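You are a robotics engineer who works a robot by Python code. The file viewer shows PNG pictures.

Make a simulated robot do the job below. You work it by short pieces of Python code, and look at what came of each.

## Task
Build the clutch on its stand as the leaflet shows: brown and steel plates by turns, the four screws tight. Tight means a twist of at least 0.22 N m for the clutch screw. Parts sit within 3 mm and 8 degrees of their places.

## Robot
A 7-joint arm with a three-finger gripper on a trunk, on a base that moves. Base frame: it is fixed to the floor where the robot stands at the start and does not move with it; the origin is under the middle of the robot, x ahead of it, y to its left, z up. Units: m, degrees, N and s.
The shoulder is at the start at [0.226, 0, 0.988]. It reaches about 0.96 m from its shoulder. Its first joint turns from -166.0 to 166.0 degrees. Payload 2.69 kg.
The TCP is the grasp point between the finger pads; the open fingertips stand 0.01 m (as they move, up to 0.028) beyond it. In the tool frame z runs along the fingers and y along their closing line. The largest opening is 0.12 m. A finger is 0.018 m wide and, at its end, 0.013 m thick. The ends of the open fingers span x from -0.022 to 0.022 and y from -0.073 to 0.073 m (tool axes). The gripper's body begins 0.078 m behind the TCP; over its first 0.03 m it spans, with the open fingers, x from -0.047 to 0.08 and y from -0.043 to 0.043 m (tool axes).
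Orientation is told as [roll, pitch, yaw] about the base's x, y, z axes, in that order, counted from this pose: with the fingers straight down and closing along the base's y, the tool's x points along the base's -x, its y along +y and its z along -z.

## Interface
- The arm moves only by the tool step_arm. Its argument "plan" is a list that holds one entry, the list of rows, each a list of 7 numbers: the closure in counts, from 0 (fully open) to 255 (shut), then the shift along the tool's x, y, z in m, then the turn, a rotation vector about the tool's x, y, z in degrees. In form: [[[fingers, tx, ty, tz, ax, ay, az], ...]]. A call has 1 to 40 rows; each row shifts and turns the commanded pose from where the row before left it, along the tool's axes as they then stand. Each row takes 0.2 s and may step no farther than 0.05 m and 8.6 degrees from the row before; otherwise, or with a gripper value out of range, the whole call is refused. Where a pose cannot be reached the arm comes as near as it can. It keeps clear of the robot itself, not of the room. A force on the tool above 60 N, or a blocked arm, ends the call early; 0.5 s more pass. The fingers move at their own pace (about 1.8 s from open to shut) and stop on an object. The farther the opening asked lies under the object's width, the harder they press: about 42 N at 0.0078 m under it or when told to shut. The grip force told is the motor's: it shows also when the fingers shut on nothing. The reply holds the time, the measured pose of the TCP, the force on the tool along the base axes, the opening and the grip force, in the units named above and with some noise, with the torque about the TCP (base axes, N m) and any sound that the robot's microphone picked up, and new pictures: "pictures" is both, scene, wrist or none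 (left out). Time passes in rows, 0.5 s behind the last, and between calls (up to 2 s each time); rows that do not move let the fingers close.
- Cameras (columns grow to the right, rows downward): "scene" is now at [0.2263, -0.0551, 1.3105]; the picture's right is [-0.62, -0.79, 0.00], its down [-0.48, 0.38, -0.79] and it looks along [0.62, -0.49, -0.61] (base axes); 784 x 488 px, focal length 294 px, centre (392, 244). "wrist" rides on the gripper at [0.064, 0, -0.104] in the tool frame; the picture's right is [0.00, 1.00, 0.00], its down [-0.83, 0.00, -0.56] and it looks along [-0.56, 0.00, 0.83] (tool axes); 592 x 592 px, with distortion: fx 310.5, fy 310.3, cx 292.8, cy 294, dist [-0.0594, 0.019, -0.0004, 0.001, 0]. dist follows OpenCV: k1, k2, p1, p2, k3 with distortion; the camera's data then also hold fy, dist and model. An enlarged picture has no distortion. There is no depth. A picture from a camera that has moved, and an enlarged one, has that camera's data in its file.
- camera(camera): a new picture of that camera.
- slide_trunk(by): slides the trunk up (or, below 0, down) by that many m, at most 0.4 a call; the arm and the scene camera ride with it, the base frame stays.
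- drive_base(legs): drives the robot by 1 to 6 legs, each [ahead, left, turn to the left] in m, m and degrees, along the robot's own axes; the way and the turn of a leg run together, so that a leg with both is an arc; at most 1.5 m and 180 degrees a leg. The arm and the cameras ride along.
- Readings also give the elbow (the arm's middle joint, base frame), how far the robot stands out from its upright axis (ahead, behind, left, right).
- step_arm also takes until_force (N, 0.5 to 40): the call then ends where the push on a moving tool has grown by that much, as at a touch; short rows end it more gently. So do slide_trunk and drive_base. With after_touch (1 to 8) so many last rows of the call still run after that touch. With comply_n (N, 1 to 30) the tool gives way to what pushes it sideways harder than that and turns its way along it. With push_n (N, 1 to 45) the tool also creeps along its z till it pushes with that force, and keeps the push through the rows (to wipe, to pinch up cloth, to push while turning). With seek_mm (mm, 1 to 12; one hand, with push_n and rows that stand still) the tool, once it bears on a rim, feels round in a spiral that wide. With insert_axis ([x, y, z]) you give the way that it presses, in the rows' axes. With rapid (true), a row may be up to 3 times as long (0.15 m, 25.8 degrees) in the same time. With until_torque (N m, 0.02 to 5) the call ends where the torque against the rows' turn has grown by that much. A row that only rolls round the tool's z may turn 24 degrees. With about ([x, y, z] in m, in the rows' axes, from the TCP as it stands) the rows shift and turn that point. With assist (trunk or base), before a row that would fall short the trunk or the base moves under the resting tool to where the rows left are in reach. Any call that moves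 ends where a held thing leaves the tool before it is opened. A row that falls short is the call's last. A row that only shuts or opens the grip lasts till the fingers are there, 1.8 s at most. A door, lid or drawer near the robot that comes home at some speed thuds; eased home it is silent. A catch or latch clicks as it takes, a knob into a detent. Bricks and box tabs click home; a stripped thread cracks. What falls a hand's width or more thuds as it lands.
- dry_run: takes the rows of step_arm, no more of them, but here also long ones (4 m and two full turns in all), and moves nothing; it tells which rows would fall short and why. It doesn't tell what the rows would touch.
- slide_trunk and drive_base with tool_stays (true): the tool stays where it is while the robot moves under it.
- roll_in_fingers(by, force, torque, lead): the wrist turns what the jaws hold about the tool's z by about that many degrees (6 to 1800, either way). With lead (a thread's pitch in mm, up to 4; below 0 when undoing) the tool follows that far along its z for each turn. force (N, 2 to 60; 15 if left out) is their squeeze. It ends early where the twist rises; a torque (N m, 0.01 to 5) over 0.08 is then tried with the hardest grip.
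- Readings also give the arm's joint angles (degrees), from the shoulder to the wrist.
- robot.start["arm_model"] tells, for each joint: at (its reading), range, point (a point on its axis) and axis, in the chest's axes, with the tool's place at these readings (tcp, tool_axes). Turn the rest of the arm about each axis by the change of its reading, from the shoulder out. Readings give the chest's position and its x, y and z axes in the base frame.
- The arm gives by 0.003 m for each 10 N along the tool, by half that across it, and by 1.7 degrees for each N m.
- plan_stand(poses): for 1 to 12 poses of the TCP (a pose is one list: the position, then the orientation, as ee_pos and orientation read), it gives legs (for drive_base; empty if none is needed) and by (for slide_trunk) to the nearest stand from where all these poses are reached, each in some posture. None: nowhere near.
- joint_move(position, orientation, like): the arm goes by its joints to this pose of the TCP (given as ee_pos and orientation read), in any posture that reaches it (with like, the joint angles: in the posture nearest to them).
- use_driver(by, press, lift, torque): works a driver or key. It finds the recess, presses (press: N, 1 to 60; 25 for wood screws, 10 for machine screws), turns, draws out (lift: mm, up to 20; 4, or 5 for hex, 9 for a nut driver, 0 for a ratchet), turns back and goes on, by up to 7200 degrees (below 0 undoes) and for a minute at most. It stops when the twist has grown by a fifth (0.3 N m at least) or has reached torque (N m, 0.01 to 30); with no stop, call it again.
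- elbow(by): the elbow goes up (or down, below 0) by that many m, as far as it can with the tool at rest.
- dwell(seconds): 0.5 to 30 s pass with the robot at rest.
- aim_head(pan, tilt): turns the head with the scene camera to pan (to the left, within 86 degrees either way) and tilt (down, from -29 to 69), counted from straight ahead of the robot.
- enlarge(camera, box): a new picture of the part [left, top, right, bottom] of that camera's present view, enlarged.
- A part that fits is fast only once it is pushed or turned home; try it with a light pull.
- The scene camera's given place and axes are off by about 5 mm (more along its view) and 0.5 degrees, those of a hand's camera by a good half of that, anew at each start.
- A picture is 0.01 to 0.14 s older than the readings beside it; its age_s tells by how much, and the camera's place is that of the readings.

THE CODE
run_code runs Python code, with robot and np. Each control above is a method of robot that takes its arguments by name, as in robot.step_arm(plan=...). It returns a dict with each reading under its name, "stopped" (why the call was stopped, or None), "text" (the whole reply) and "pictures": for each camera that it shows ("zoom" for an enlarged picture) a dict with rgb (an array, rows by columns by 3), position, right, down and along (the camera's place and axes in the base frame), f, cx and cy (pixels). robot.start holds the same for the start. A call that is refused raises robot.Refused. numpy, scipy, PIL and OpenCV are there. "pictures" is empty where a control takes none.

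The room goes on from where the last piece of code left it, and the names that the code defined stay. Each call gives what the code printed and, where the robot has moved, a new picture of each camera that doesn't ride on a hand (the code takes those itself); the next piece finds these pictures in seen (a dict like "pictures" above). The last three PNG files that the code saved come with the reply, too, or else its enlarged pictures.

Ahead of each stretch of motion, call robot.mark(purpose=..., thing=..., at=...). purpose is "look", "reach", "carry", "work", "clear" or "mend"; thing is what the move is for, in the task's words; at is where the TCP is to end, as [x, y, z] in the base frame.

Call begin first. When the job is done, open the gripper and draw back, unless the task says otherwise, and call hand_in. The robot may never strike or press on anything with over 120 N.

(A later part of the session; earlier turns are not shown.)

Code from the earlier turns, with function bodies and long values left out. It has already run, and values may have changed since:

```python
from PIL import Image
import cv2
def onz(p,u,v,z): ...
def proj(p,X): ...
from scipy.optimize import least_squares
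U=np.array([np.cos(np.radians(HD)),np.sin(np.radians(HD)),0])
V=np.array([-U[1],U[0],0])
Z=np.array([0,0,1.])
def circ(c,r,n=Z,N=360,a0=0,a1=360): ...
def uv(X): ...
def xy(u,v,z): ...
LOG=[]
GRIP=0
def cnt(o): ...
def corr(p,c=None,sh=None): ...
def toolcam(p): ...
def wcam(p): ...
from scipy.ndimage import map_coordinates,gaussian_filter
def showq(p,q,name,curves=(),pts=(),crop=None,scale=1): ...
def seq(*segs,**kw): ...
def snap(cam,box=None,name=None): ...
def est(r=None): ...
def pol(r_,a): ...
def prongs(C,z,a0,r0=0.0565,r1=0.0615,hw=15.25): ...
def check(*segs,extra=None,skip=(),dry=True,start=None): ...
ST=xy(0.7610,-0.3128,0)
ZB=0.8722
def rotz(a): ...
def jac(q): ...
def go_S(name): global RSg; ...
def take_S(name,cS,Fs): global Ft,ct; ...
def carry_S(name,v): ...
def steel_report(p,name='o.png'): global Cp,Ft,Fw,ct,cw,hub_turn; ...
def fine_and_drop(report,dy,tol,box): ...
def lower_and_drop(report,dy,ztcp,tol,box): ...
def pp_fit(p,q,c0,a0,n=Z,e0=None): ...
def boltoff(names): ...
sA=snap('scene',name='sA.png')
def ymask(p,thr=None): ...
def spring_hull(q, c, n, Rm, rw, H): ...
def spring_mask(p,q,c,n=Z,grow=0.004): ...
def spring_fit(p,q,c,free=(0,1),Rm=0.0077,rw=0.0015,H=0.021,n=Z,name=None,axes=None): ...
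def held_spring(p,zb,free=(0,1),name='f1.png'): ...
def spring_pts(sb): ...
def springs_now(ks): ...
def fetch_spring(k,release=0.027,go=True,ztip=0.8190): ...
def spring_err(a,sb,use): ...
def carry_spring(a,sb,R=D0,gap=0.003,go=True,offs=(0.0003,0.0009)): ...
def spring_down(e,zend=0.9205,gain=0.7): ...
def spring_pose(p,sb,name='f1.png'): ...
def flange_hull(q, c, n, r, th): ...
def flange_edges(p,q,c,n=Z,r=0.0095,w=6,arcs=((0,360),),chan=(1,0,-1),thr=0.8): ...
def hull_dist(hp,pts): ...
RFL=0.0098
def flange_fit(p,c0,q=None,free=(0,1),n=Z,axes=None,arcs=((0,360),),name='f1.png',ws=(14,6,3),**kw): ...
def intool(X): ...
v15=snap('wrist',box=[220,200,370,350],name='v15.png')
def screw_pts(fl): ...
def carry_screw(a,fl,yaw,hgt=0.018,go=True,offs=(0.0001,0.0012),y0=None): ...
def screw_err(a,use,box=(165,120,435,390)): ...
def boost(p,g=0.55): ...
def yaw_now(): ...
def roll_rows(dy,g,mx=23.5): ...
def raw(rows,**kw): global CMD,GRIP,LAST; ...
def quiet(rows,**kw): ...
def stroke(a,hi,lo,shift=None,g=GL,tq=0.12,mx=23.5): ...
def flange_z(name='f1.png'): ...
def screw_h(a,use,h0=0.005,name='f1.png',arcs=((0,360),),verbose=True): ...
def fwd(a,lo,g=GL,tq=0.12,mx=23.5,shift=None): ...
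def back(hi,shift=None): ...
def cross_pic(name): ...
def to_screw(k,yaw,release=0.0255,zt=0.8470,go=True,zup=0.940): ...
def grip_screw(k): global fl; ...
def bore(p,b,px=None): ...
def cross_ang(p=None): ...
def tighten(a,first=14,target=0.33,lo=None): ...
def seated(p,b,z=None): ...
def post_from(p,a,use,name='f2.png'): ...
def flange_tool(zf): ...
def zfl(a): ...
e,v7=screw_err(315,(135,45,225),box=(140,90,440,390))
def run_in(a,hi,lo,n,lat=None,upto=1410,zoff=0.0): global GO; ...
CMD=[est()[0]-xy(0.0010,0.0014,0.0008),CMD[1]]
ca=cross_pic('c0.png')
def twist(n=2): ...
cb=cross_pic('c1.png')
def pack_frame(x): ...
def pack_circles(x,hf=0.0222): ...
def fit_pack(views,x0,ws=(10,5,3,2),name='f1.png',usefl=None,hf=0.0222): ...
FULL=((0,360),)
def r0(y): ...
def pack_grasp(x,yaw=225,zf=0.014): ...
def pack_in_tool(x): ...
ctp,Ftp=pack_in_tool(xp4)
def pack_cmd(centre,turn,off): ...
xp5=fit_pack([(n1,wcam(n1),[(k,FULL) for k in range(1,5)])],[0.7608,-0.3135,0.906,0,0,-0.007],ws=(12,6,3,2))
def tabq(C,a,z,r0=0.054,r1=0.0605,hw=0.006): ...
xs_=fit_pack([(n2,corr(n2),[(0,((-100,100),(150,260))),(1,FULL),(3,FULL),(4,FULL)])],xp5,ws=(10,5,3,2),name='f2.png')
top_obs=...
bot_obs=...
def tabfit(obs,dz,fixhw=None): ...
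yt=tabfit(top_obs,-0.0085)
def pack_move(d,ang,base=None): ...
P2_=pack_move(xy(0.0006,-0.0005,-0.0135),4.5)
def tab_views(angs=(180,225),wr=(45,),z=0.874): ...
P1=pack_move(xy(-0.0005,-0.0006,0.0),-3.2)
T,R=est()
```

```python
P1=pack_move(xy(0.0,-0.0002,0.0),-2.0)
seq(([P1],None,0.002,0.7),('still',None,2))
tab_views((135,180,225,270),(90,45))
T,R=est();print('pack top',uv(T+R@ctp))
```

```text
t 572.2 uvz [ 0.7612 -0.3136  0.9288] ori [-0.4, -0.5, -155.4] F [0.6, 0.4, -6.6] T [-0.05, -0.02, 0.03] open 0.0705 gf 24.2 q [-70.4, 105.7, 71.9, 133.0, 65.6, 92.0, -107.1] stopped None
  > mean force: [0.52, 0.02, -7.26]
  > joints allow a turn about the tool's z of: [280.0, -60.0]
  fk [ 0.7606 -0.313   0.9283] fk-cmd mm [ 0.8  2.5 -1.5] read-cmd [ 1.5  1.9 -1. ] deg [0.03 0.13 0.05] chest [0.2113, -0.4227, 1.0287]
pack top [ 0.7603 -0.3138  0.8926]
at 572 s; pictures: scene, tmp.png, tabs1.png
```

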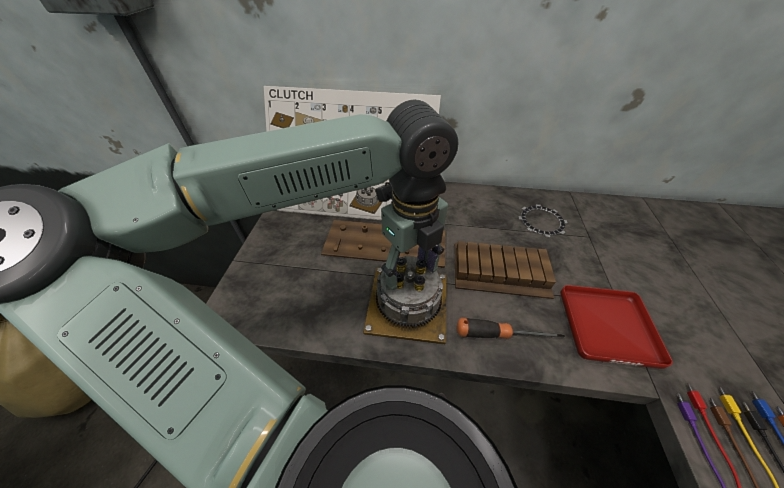

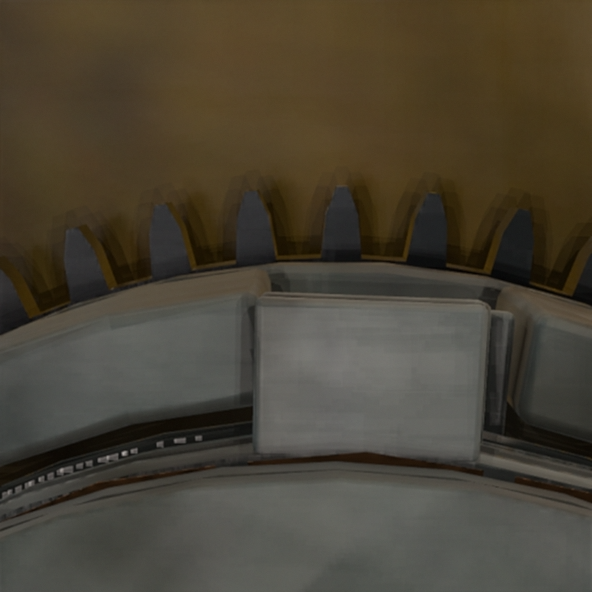

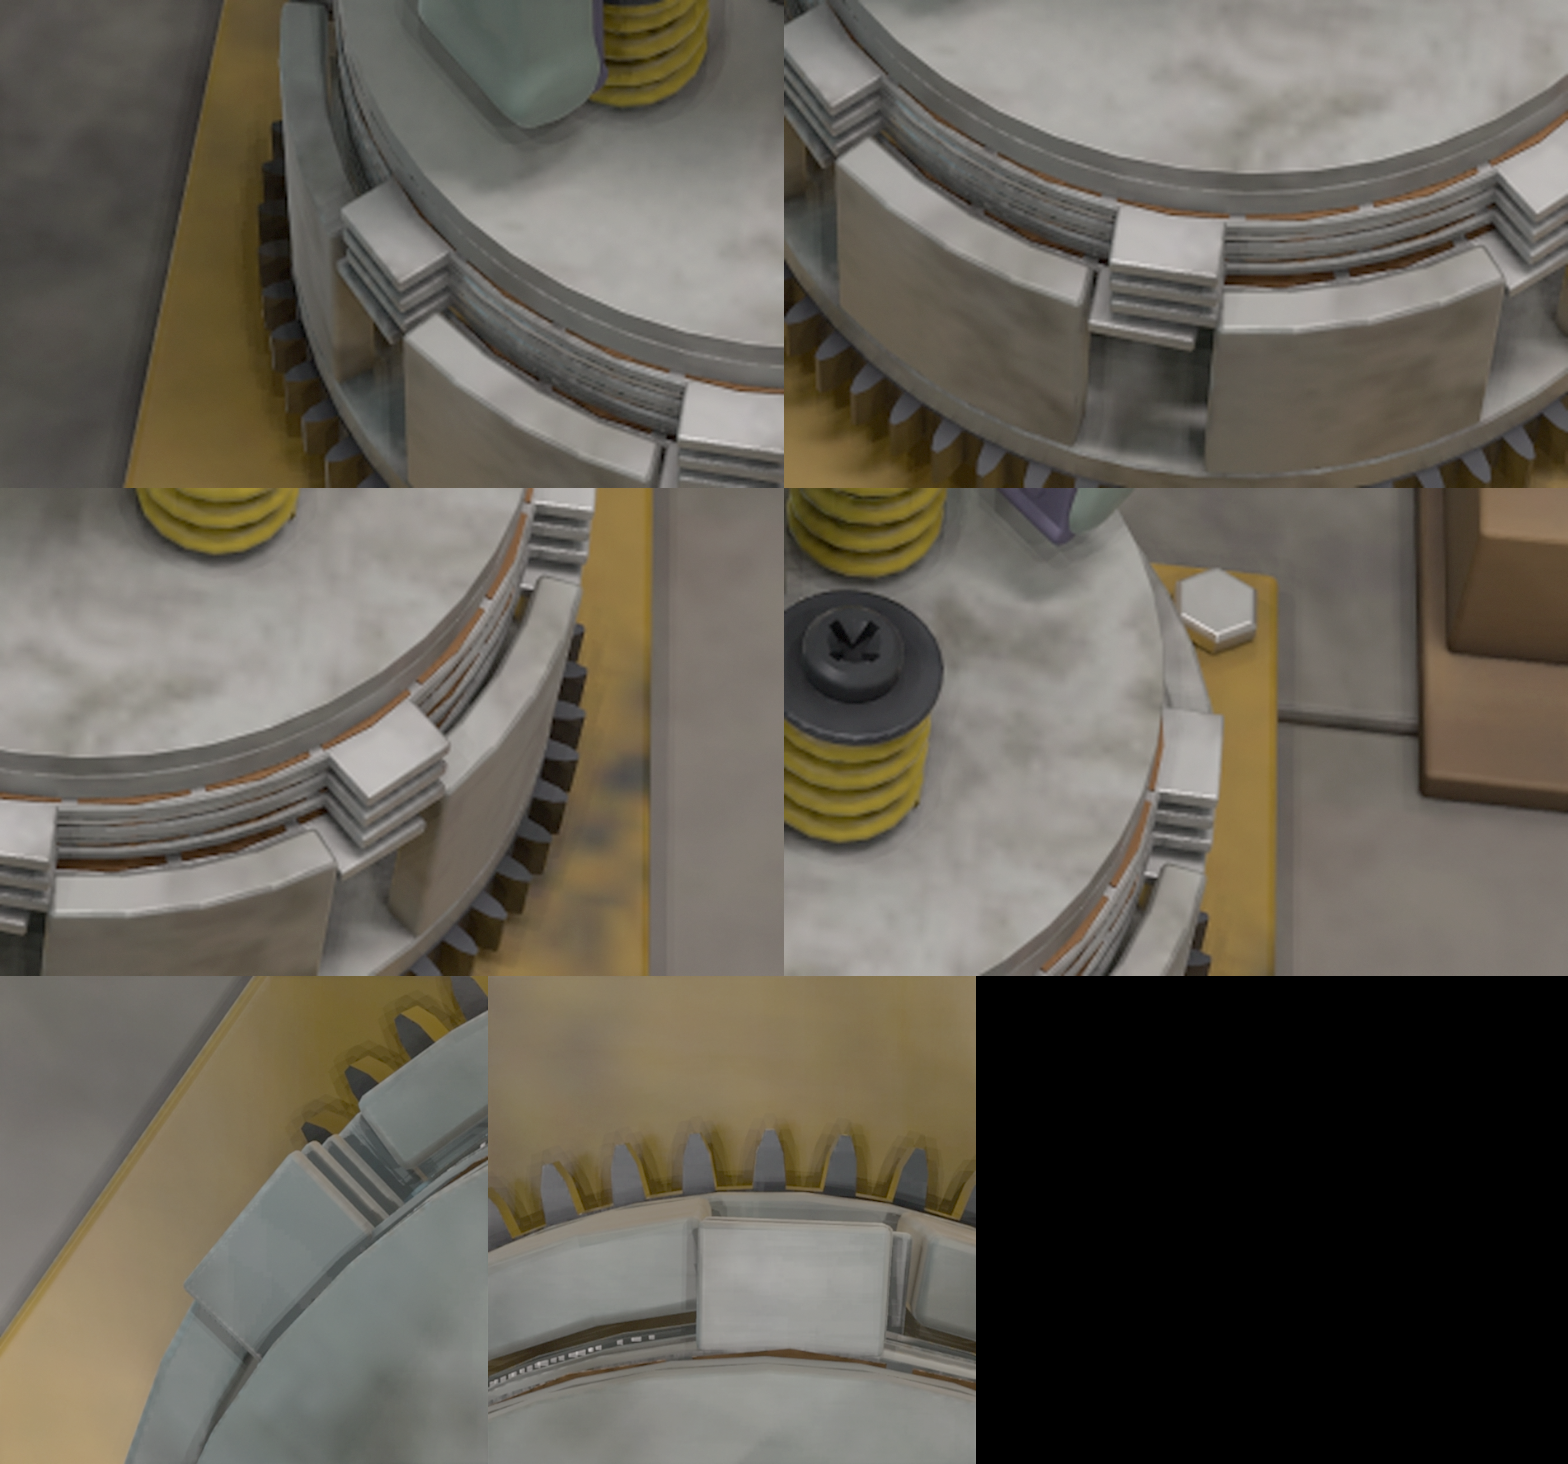

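```python
P1=pack_move(xy(0,0,-0.004),-0.2);P2_=pack_move(xy(0,0,-0.0215),-0.2)
seq(([P1],None,0.0015),([P2_],None,0.0025),('still',None,2),until_force=8)
tab_views((135,180,225,270),(90,45))
T,R=est();print('pack top',uv(T+R@ctp))
```

```text
t 575.6 uvz [ 0.7613 -0.3131  0.9107] ori [-0.3, -0.5, -155.4] F [-1.5, 0.1, 4.9] T [-0.01, 0.01, 0.02] open 0.0705 gf 24.2 q [-70.3, 104.8, 74.5, 134.1, 68.0, 90.4, -107.5] stopped None
  > mean force: [-0.82, 0.65, 5.04]
  > joints allow a turn about the tool's z of: [280.0, -70.0]
  fk [ 0.7611 -0.3133  0.9109] fk-cmd mm [1.3 2.3 2.7] read-cmd [1.5 2.5 2.4] deg [-0.07  0.09  0.29] chest [0.2108, -0.4225, 1.0288]
pack top [ 0.7608 -0.314   0.8751]
at 576 s; pictures: scene, tmp.png, tabs1.png
```

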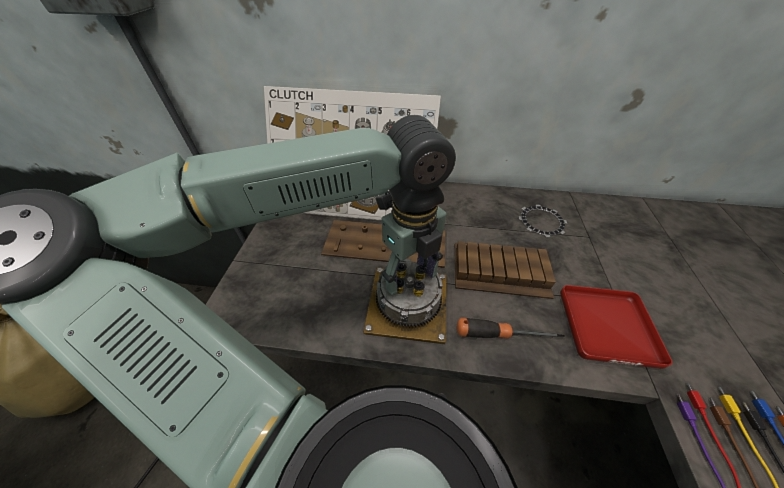

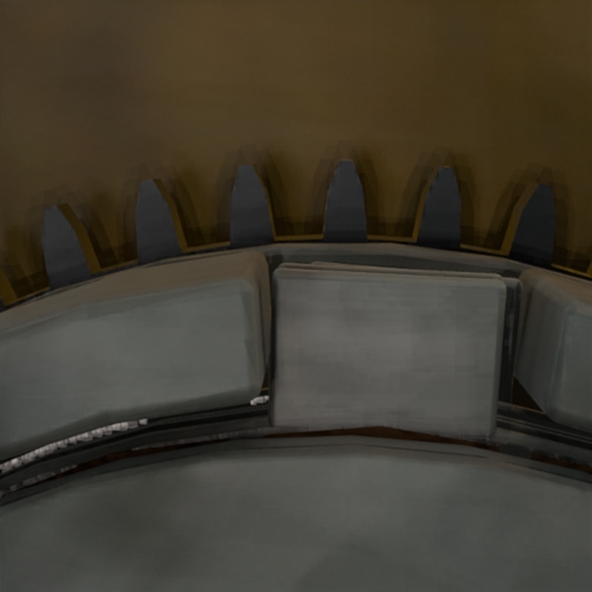

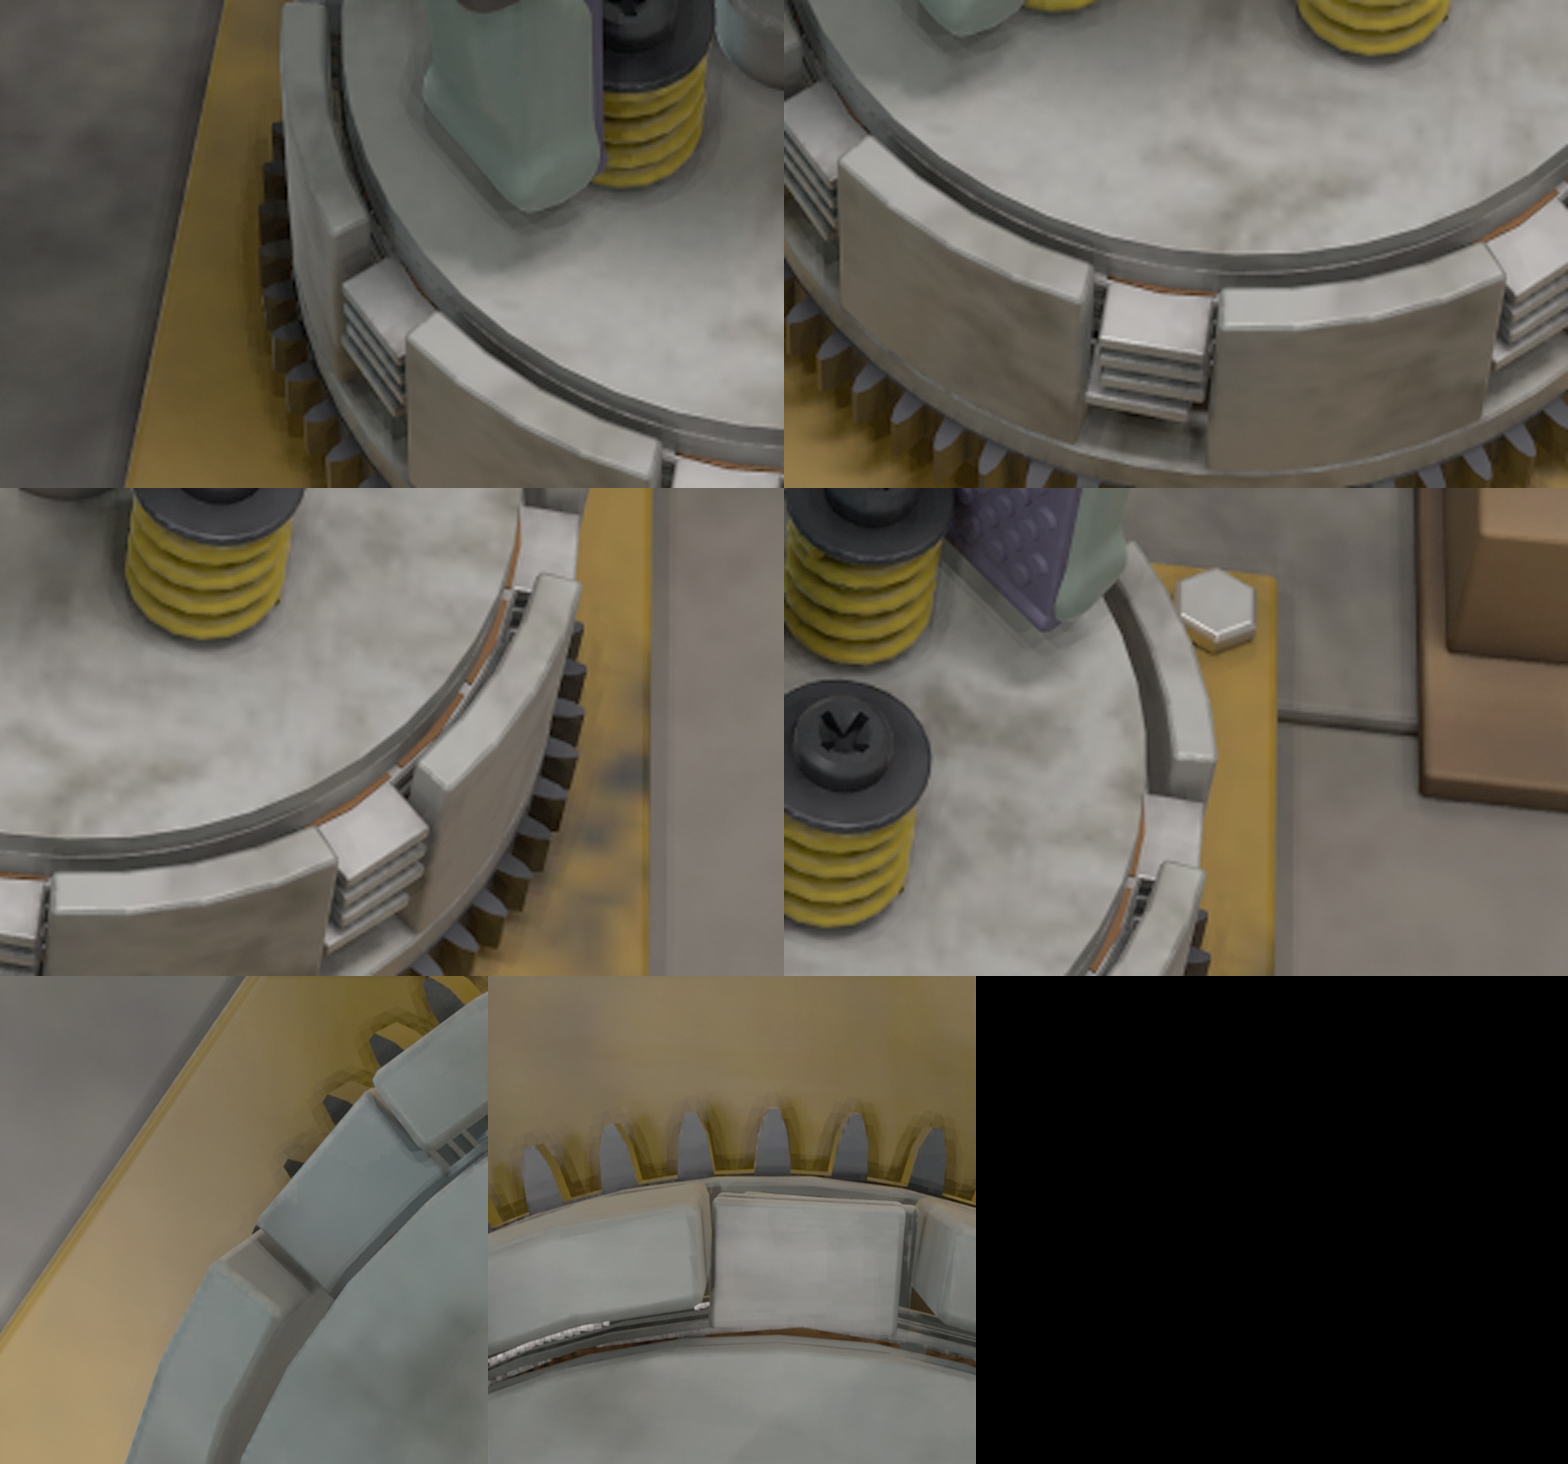

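```python
robot.mark(purpose='clear',thing='clutch hub with its plates',at=xy(0.80,-0.17,1.02).tolist())
seq(('grip',cnt(0.092),2))
n5=snap('wrist',box=[110,70,480,440],name='tmp.png')
xp6=fit_pack([(n5,wcam(n5),[(k,FULL) for k in range(1,5)])],[0.7608,-0.314,0.8745,0,0,-0.025],ws=(12,6,3,2))
def cross_angle(p,q,c):
    im=gaussian_filter(p['rgb'].astype(float).mean(2),0.6);A=np.arange(0,90,0.5);sc=[]
    for a in A:
        P_=np.array([c+pol(r_,a+90*k)+pol(w_,a+90*k+90) for k in range(4) for r_ in (0.0026,0.0029,0.0032) for w_ in (-0.0004,0,0.0004)]);px=proj(q,P_)
        sc.append(map_coordinates(im,[px[:,1],px[:,0]],order=1).mean())
    sc=gaussian_filter(np.array(sc),4,mode='wrap');return A[sc.argmin()]
def crosses(p,x,bs=(45,135,225,315)):
    cs,n=pack_circles(x);return {b:round((cross_angle(p,wcam(p),cs[1+(b-45)//90][0]+0.0040*n)-np.degrees(x[5]))%90,1) for b in bs}
n6=snap('wrist',box=[190,160,400,370],name='n6.png');print('now',crosses(n6,xp6))
xo_=fit_pack([(v7,wcam(v7),[(k,FULL) for k in range(1,4)])],[0.7609,-0.3137,0.8745,0,0,-0.047],ws=(8,4,2),name='f2.png');print('before',crosses(v7,xo_,(45,135,225)))
```

```text
t 577.0 uvz [ 0.7613 -0.3131  0.9107] ori [-0.3, -0.5, -155.4] F [-0.5, 0.8, 0.0] T [0.05, -0.01, 0.01] open 0.0914 gf 0.1 q [-70.3, 104.9, 74.4, 134.1, 67.9, 90.4, -107.5] stopped None
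  > mean force: [-0.29, 0.08, -0.15]
  > joints allow a turn about the tool's z of: [280.0, -70.0]
  fk [ 0.761  -0.3135  0.9114] fk-cmd mm [1.2 2.1 3.1] read-cmd [1.5 2.5 2.4] deg [-0.05  0.07  0.26] chest [0.211, -0.4226, 1.0287]
pack top centre [ 0.7606 -0.314   0.8755] tilt about u,v [-0.02 -0.1 ] turn -1.46 res 0.24
now {45: np.float64(14.0), 135: np.float64(13.0), 225: np.float64(52.5), 315: np.float64(41.0)}
pack top centre [ 0.7608 -0.314   0.8741] tilt about u,v [ 0.2  -0.01] turn -2.65 res 0.3
before {45: np.float64(13.7), 135: np.float64(12.7), 225: np.float64(50.2)}
at 577 s; pictures: scene, f1.png, n6.png, f2.png
```

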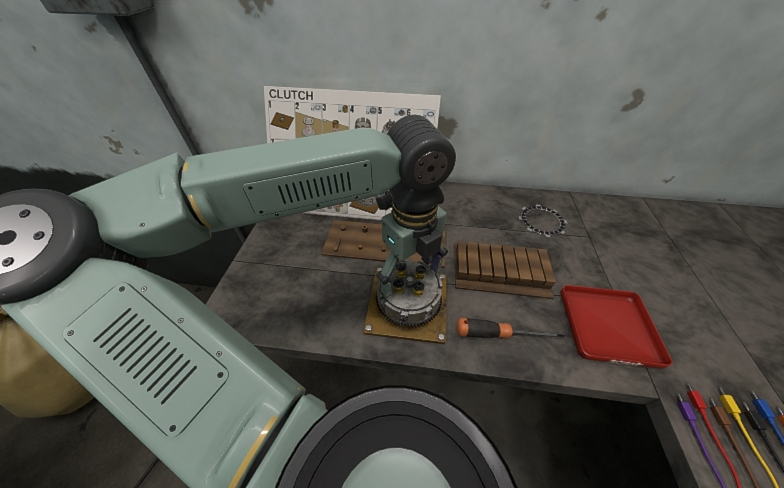

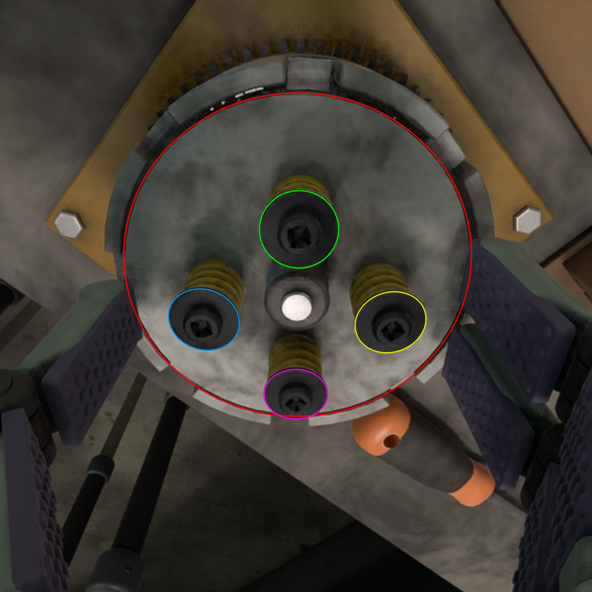

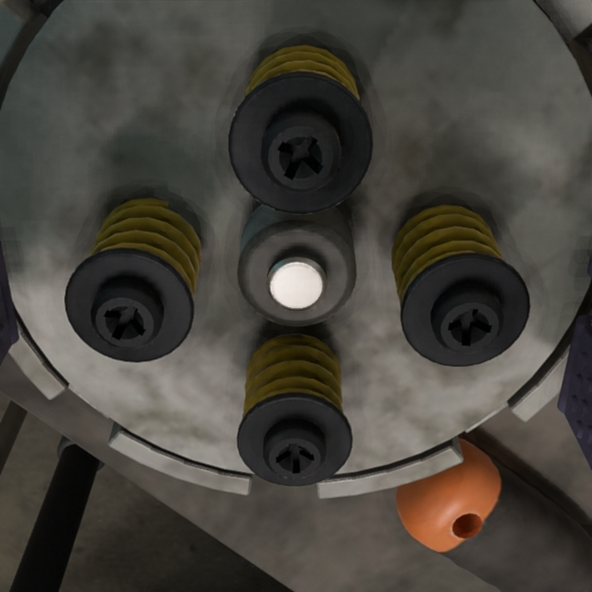

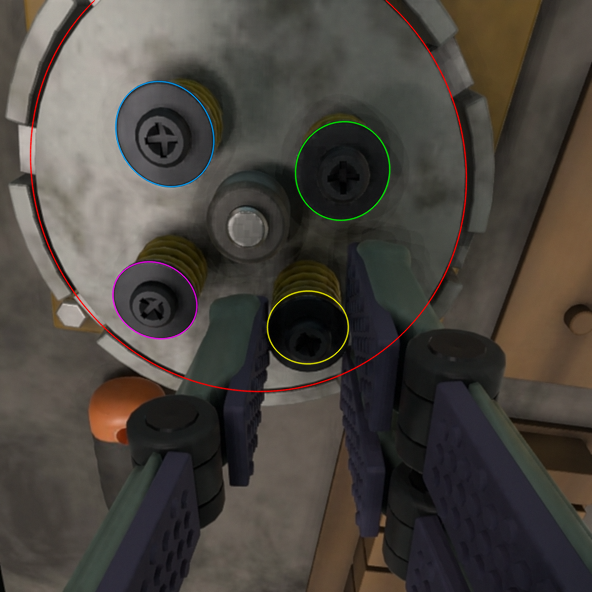

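```python
c0=uv(CMD[0]);tg=xy(0.80,-0.17,1.02)
segs=[([(xy(c0[0],c0[1],c0[2]+0.035),CMD[1]),(xy(0.770,-0.285,0.99),CMD[1]),(tg,CMD[1])],lambda f:GRIP if f<0.9 else 0,0.03)]
cl,ok=check(*segs,skip=('pp',))
if ok and cl>2:
    seq(*segs)
    pc=proj(corr(snap('scene')),ST+0.865*Z)[0]
    w1_=snap('scene',box=[int(pc[0]-66),int(pc[1]-38),int(pc[0]+66),int(pc[1]+44)],name='end1.png')
    xe=fit_pack([(w1_,corr(w1_),[(k,FULL) for k in range(1,5)])],[0.761,-0.3128,0.875,0,0,-0.025],ws=(8,4,2),name='f1.png')
    cs,n=pack_circles(xe);print({b:round((cross_angle(w1_,corr(w1_),cs[1+(b-45)//90][0]+0.0040*n)-np.degrees(xe[5]))%90,1) for b in (45,135,225,315)})
    showq(w1_,corr(w1_),'f1.png',prongs(ST,ZB,22.5-3.0)+[circ(ST+0.875*Z,0.0535)]+[circ(ST+0.8974*Z+pol(0.026,b-1.5),RFL) for b in (45,135,225,315)],scale=1.6)
    c_=proj(corr(snap('scene')),ST+pol(0.06,180)+0.858*Z)[0]
    p_=snap('scene',box=[int(c_[0]-50),int(c_[1]-34),int(c_[0]+50),int(c_[1]+28)],name='tmp.png');Image.fromarray(cv2.resize(boost(p_,0.7),None,fx=1.6,fy=1.6,interpolation=cv2.INTER_CUBIC)).save('tmp.png')
```

```text
9 rows; clearance mm [(12.5, 'posts', 0), (22.4, 'basket', 0), (84.0, 'block', 0), (86.1, 'driver', 0)] every row is in reach
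t 579.3 uvz [ 0.8012 -0.168   1.0221] ori [0.0, -0.7, -155.5] F [0.2, 0.4, -0.2] T [-0.01, -0.01, -0.03] open 0.1198 gf 0.0 q [-81.8, 107.6, 65.6, 112.5, 62.9, 104.5, -79.6] stopped None
  > joints allow a turn about the tool's z of: [250.0, -30.0]
  fk [ 0.8016 -0.1673  1.0212] fk-cmd mm [1.6 2.7 1.2] read-cmd [1.2 2.  2.1] deg [-0.23  0.09  0.21] chest [0.211, -0.4226, 1.0287]
pack top centre [ 0.7604 -0.3126  0.8769] tilt about u,v [-0.17  0.17] turn -1.47 res 0.24
{45: np.float64(14.5), 135: np.float64(12.5), 225: np.float64(50.5), 315: np.float64(42.0)}
at 579 s; pictures: scene, end1.png, f1.png, tmp.png
```

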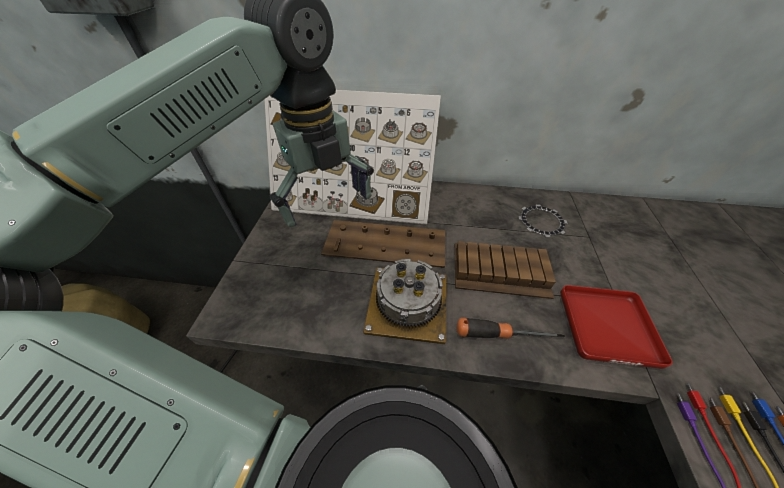

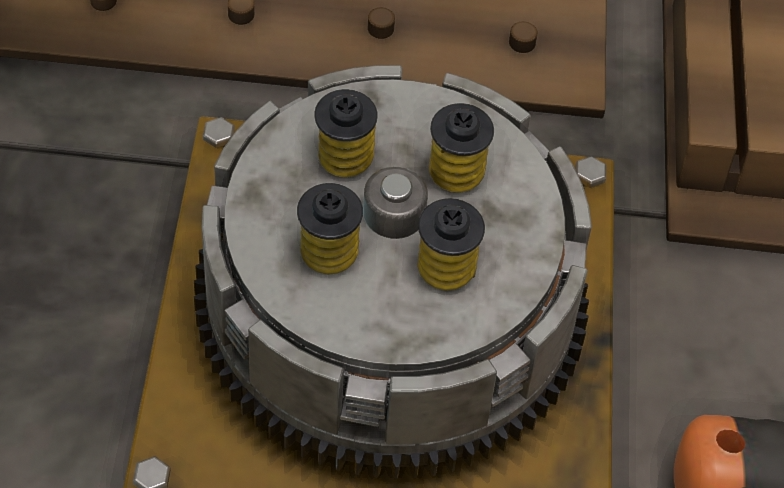

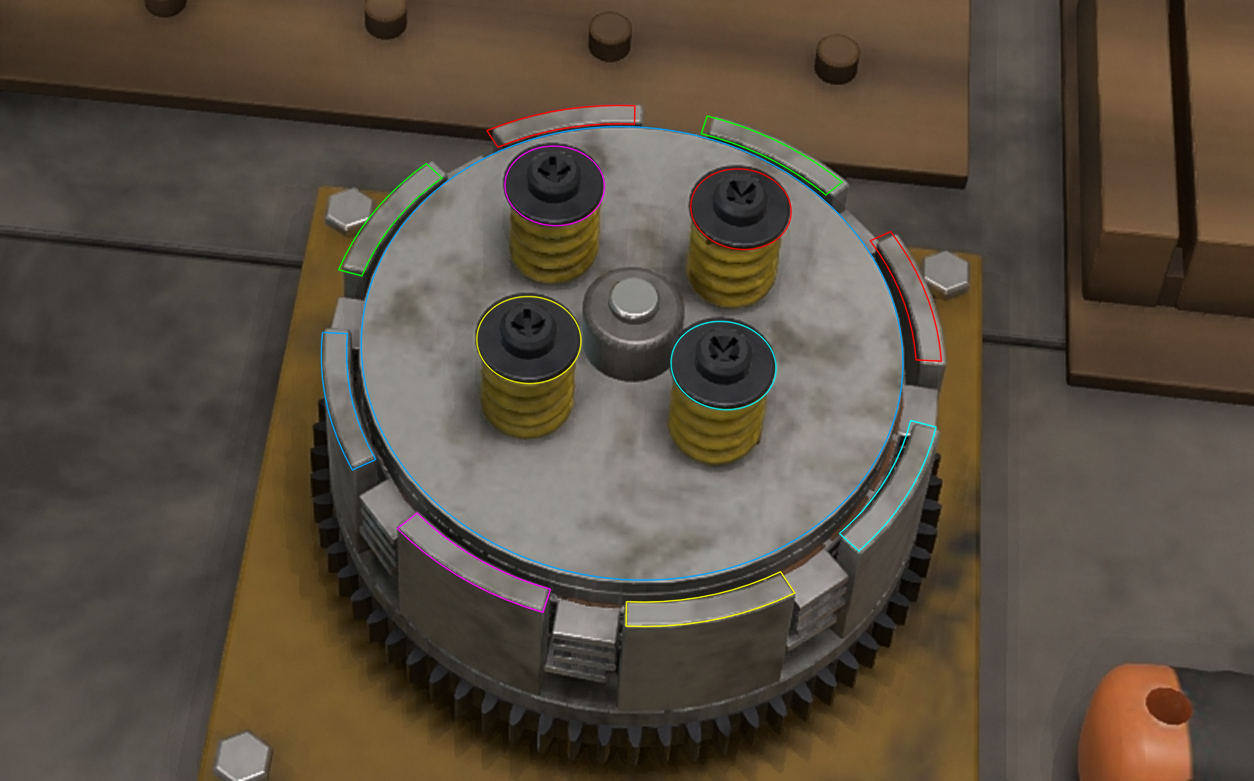

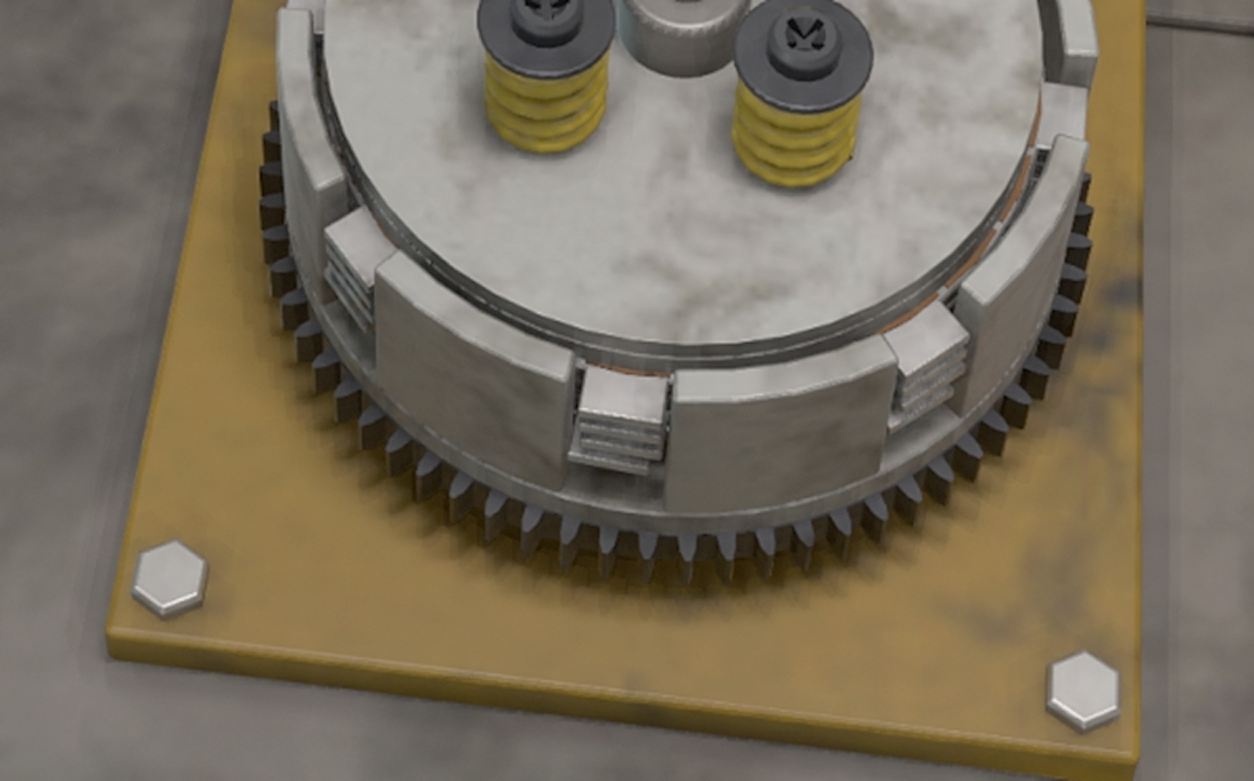

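```python
for r_,c_ in LOG:
    if abs(r_['clock']-543.4)<0.05 or abs(r_['clock']-545.2)<0.05:
        T_,R_=est(r_);q_=toolcam(v15);rt=R_@q_['right'];ang=np.degrees(np.arctan2(rt@V,rt@U))%90;print(r_['clock'],'camera right, deg from U mod 90',round(ang,2))
def arm_angle(im):
    # direction of the cross's level arm in a stored close picture, corrected for the 27 deg view
    g=gaussian_filter(im.astype(float).mean(2),1.0);m=g<45;m[:250]=0;m[380:]=0;m[:,:228]=0;m[:,362:]=0;yy,xx=np.nonzero(m)
    l=xx<xx.min()+6;r__=xx>xx.max()-6;return np.degrees(np.arctan2(-(yy[r__].mean()-yy[l].mean())/np.cos(np.radians(27)),xx[r__].mean()-xx[l].mean()))
print('cross in picture (ccw)',round(arm_angle(ca),1),round(arm_angle(cb),1))
sE=snap('scene');d_=np.abs(sE['rgb'].astype(int)-sA['rgb'].astype(int)).mean(2)
Image.fromarray(np.concatenate([sA['rgb'][170:400,300:784],sE['rgb'][170:400,300:784]],0)).resize((968,920)).save('cmp.png')
```

```text
Traceback (most recent call last):
  File "code207", line 1, in <module>
    for r_,c_ in LOG:
        ^^^^^
ValueError: too many values to unpack (expected 2)
at 579 s; pictures: none, as the robot has not moved
```

```python
for en in LOG[-80:]:
    r_=en[0] if isinstance(en,tuple) else en
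    if abs(r_['clock']-543.4)<0.05 or abs(r_['clock']-545.2)<0.05:
        T_,R_=est(r_);q_=toolcam(v15);rt=R_@q_['right'];ang=np.degrees(np.arctan2(rt@V,rt@U))%90;print(r_['clock'],'camera right, deg from U mod 90',round(ang,2))
def arm_angle(im):
    g=gaussian_filter(im.astype(float).mean(2),1.0);m=g<45;m[:250]=0;m[380:]=0;m[:,:228]=0;m[:,362:]=0;yy,xx=np.nonzero(m)
    l=xx<xx.min()+6;r__=xx>xx.max()-6;return np.degrees(np.arctan2(-(yy[r__].mean()-yy[l].mean())/np.cos(np.radians(27)),xx[r__].mean()-xx[l].mean()))
print('cross in picture (ccw)',round(arm_angle(ca),1),round(arm_angle(cb),1))
sE=snap('scene')
Image.fromarray(np.concatenate([sA['rgb'][170:400,300:784],sE['rgb'][170:400,300:784]],0)).resize((968,920)).save('cmp.png')
```

```text
543.4 camera right, deg from U mod 90 37.17
545.2 camera right, deg from U mod 90 31.39
cross in picture (ccw) 34.2 5.6
at 579 s; pictures: cmp.png
```

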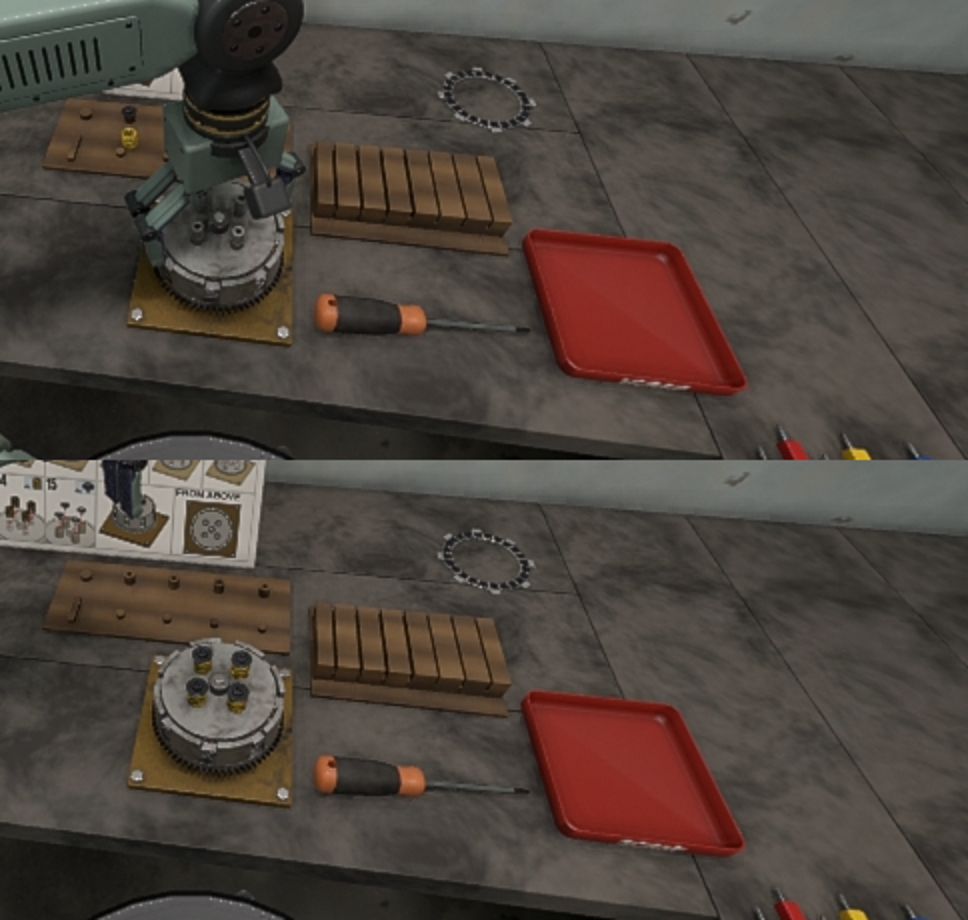

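Request:
hand_in()

```text
Handed in.
```

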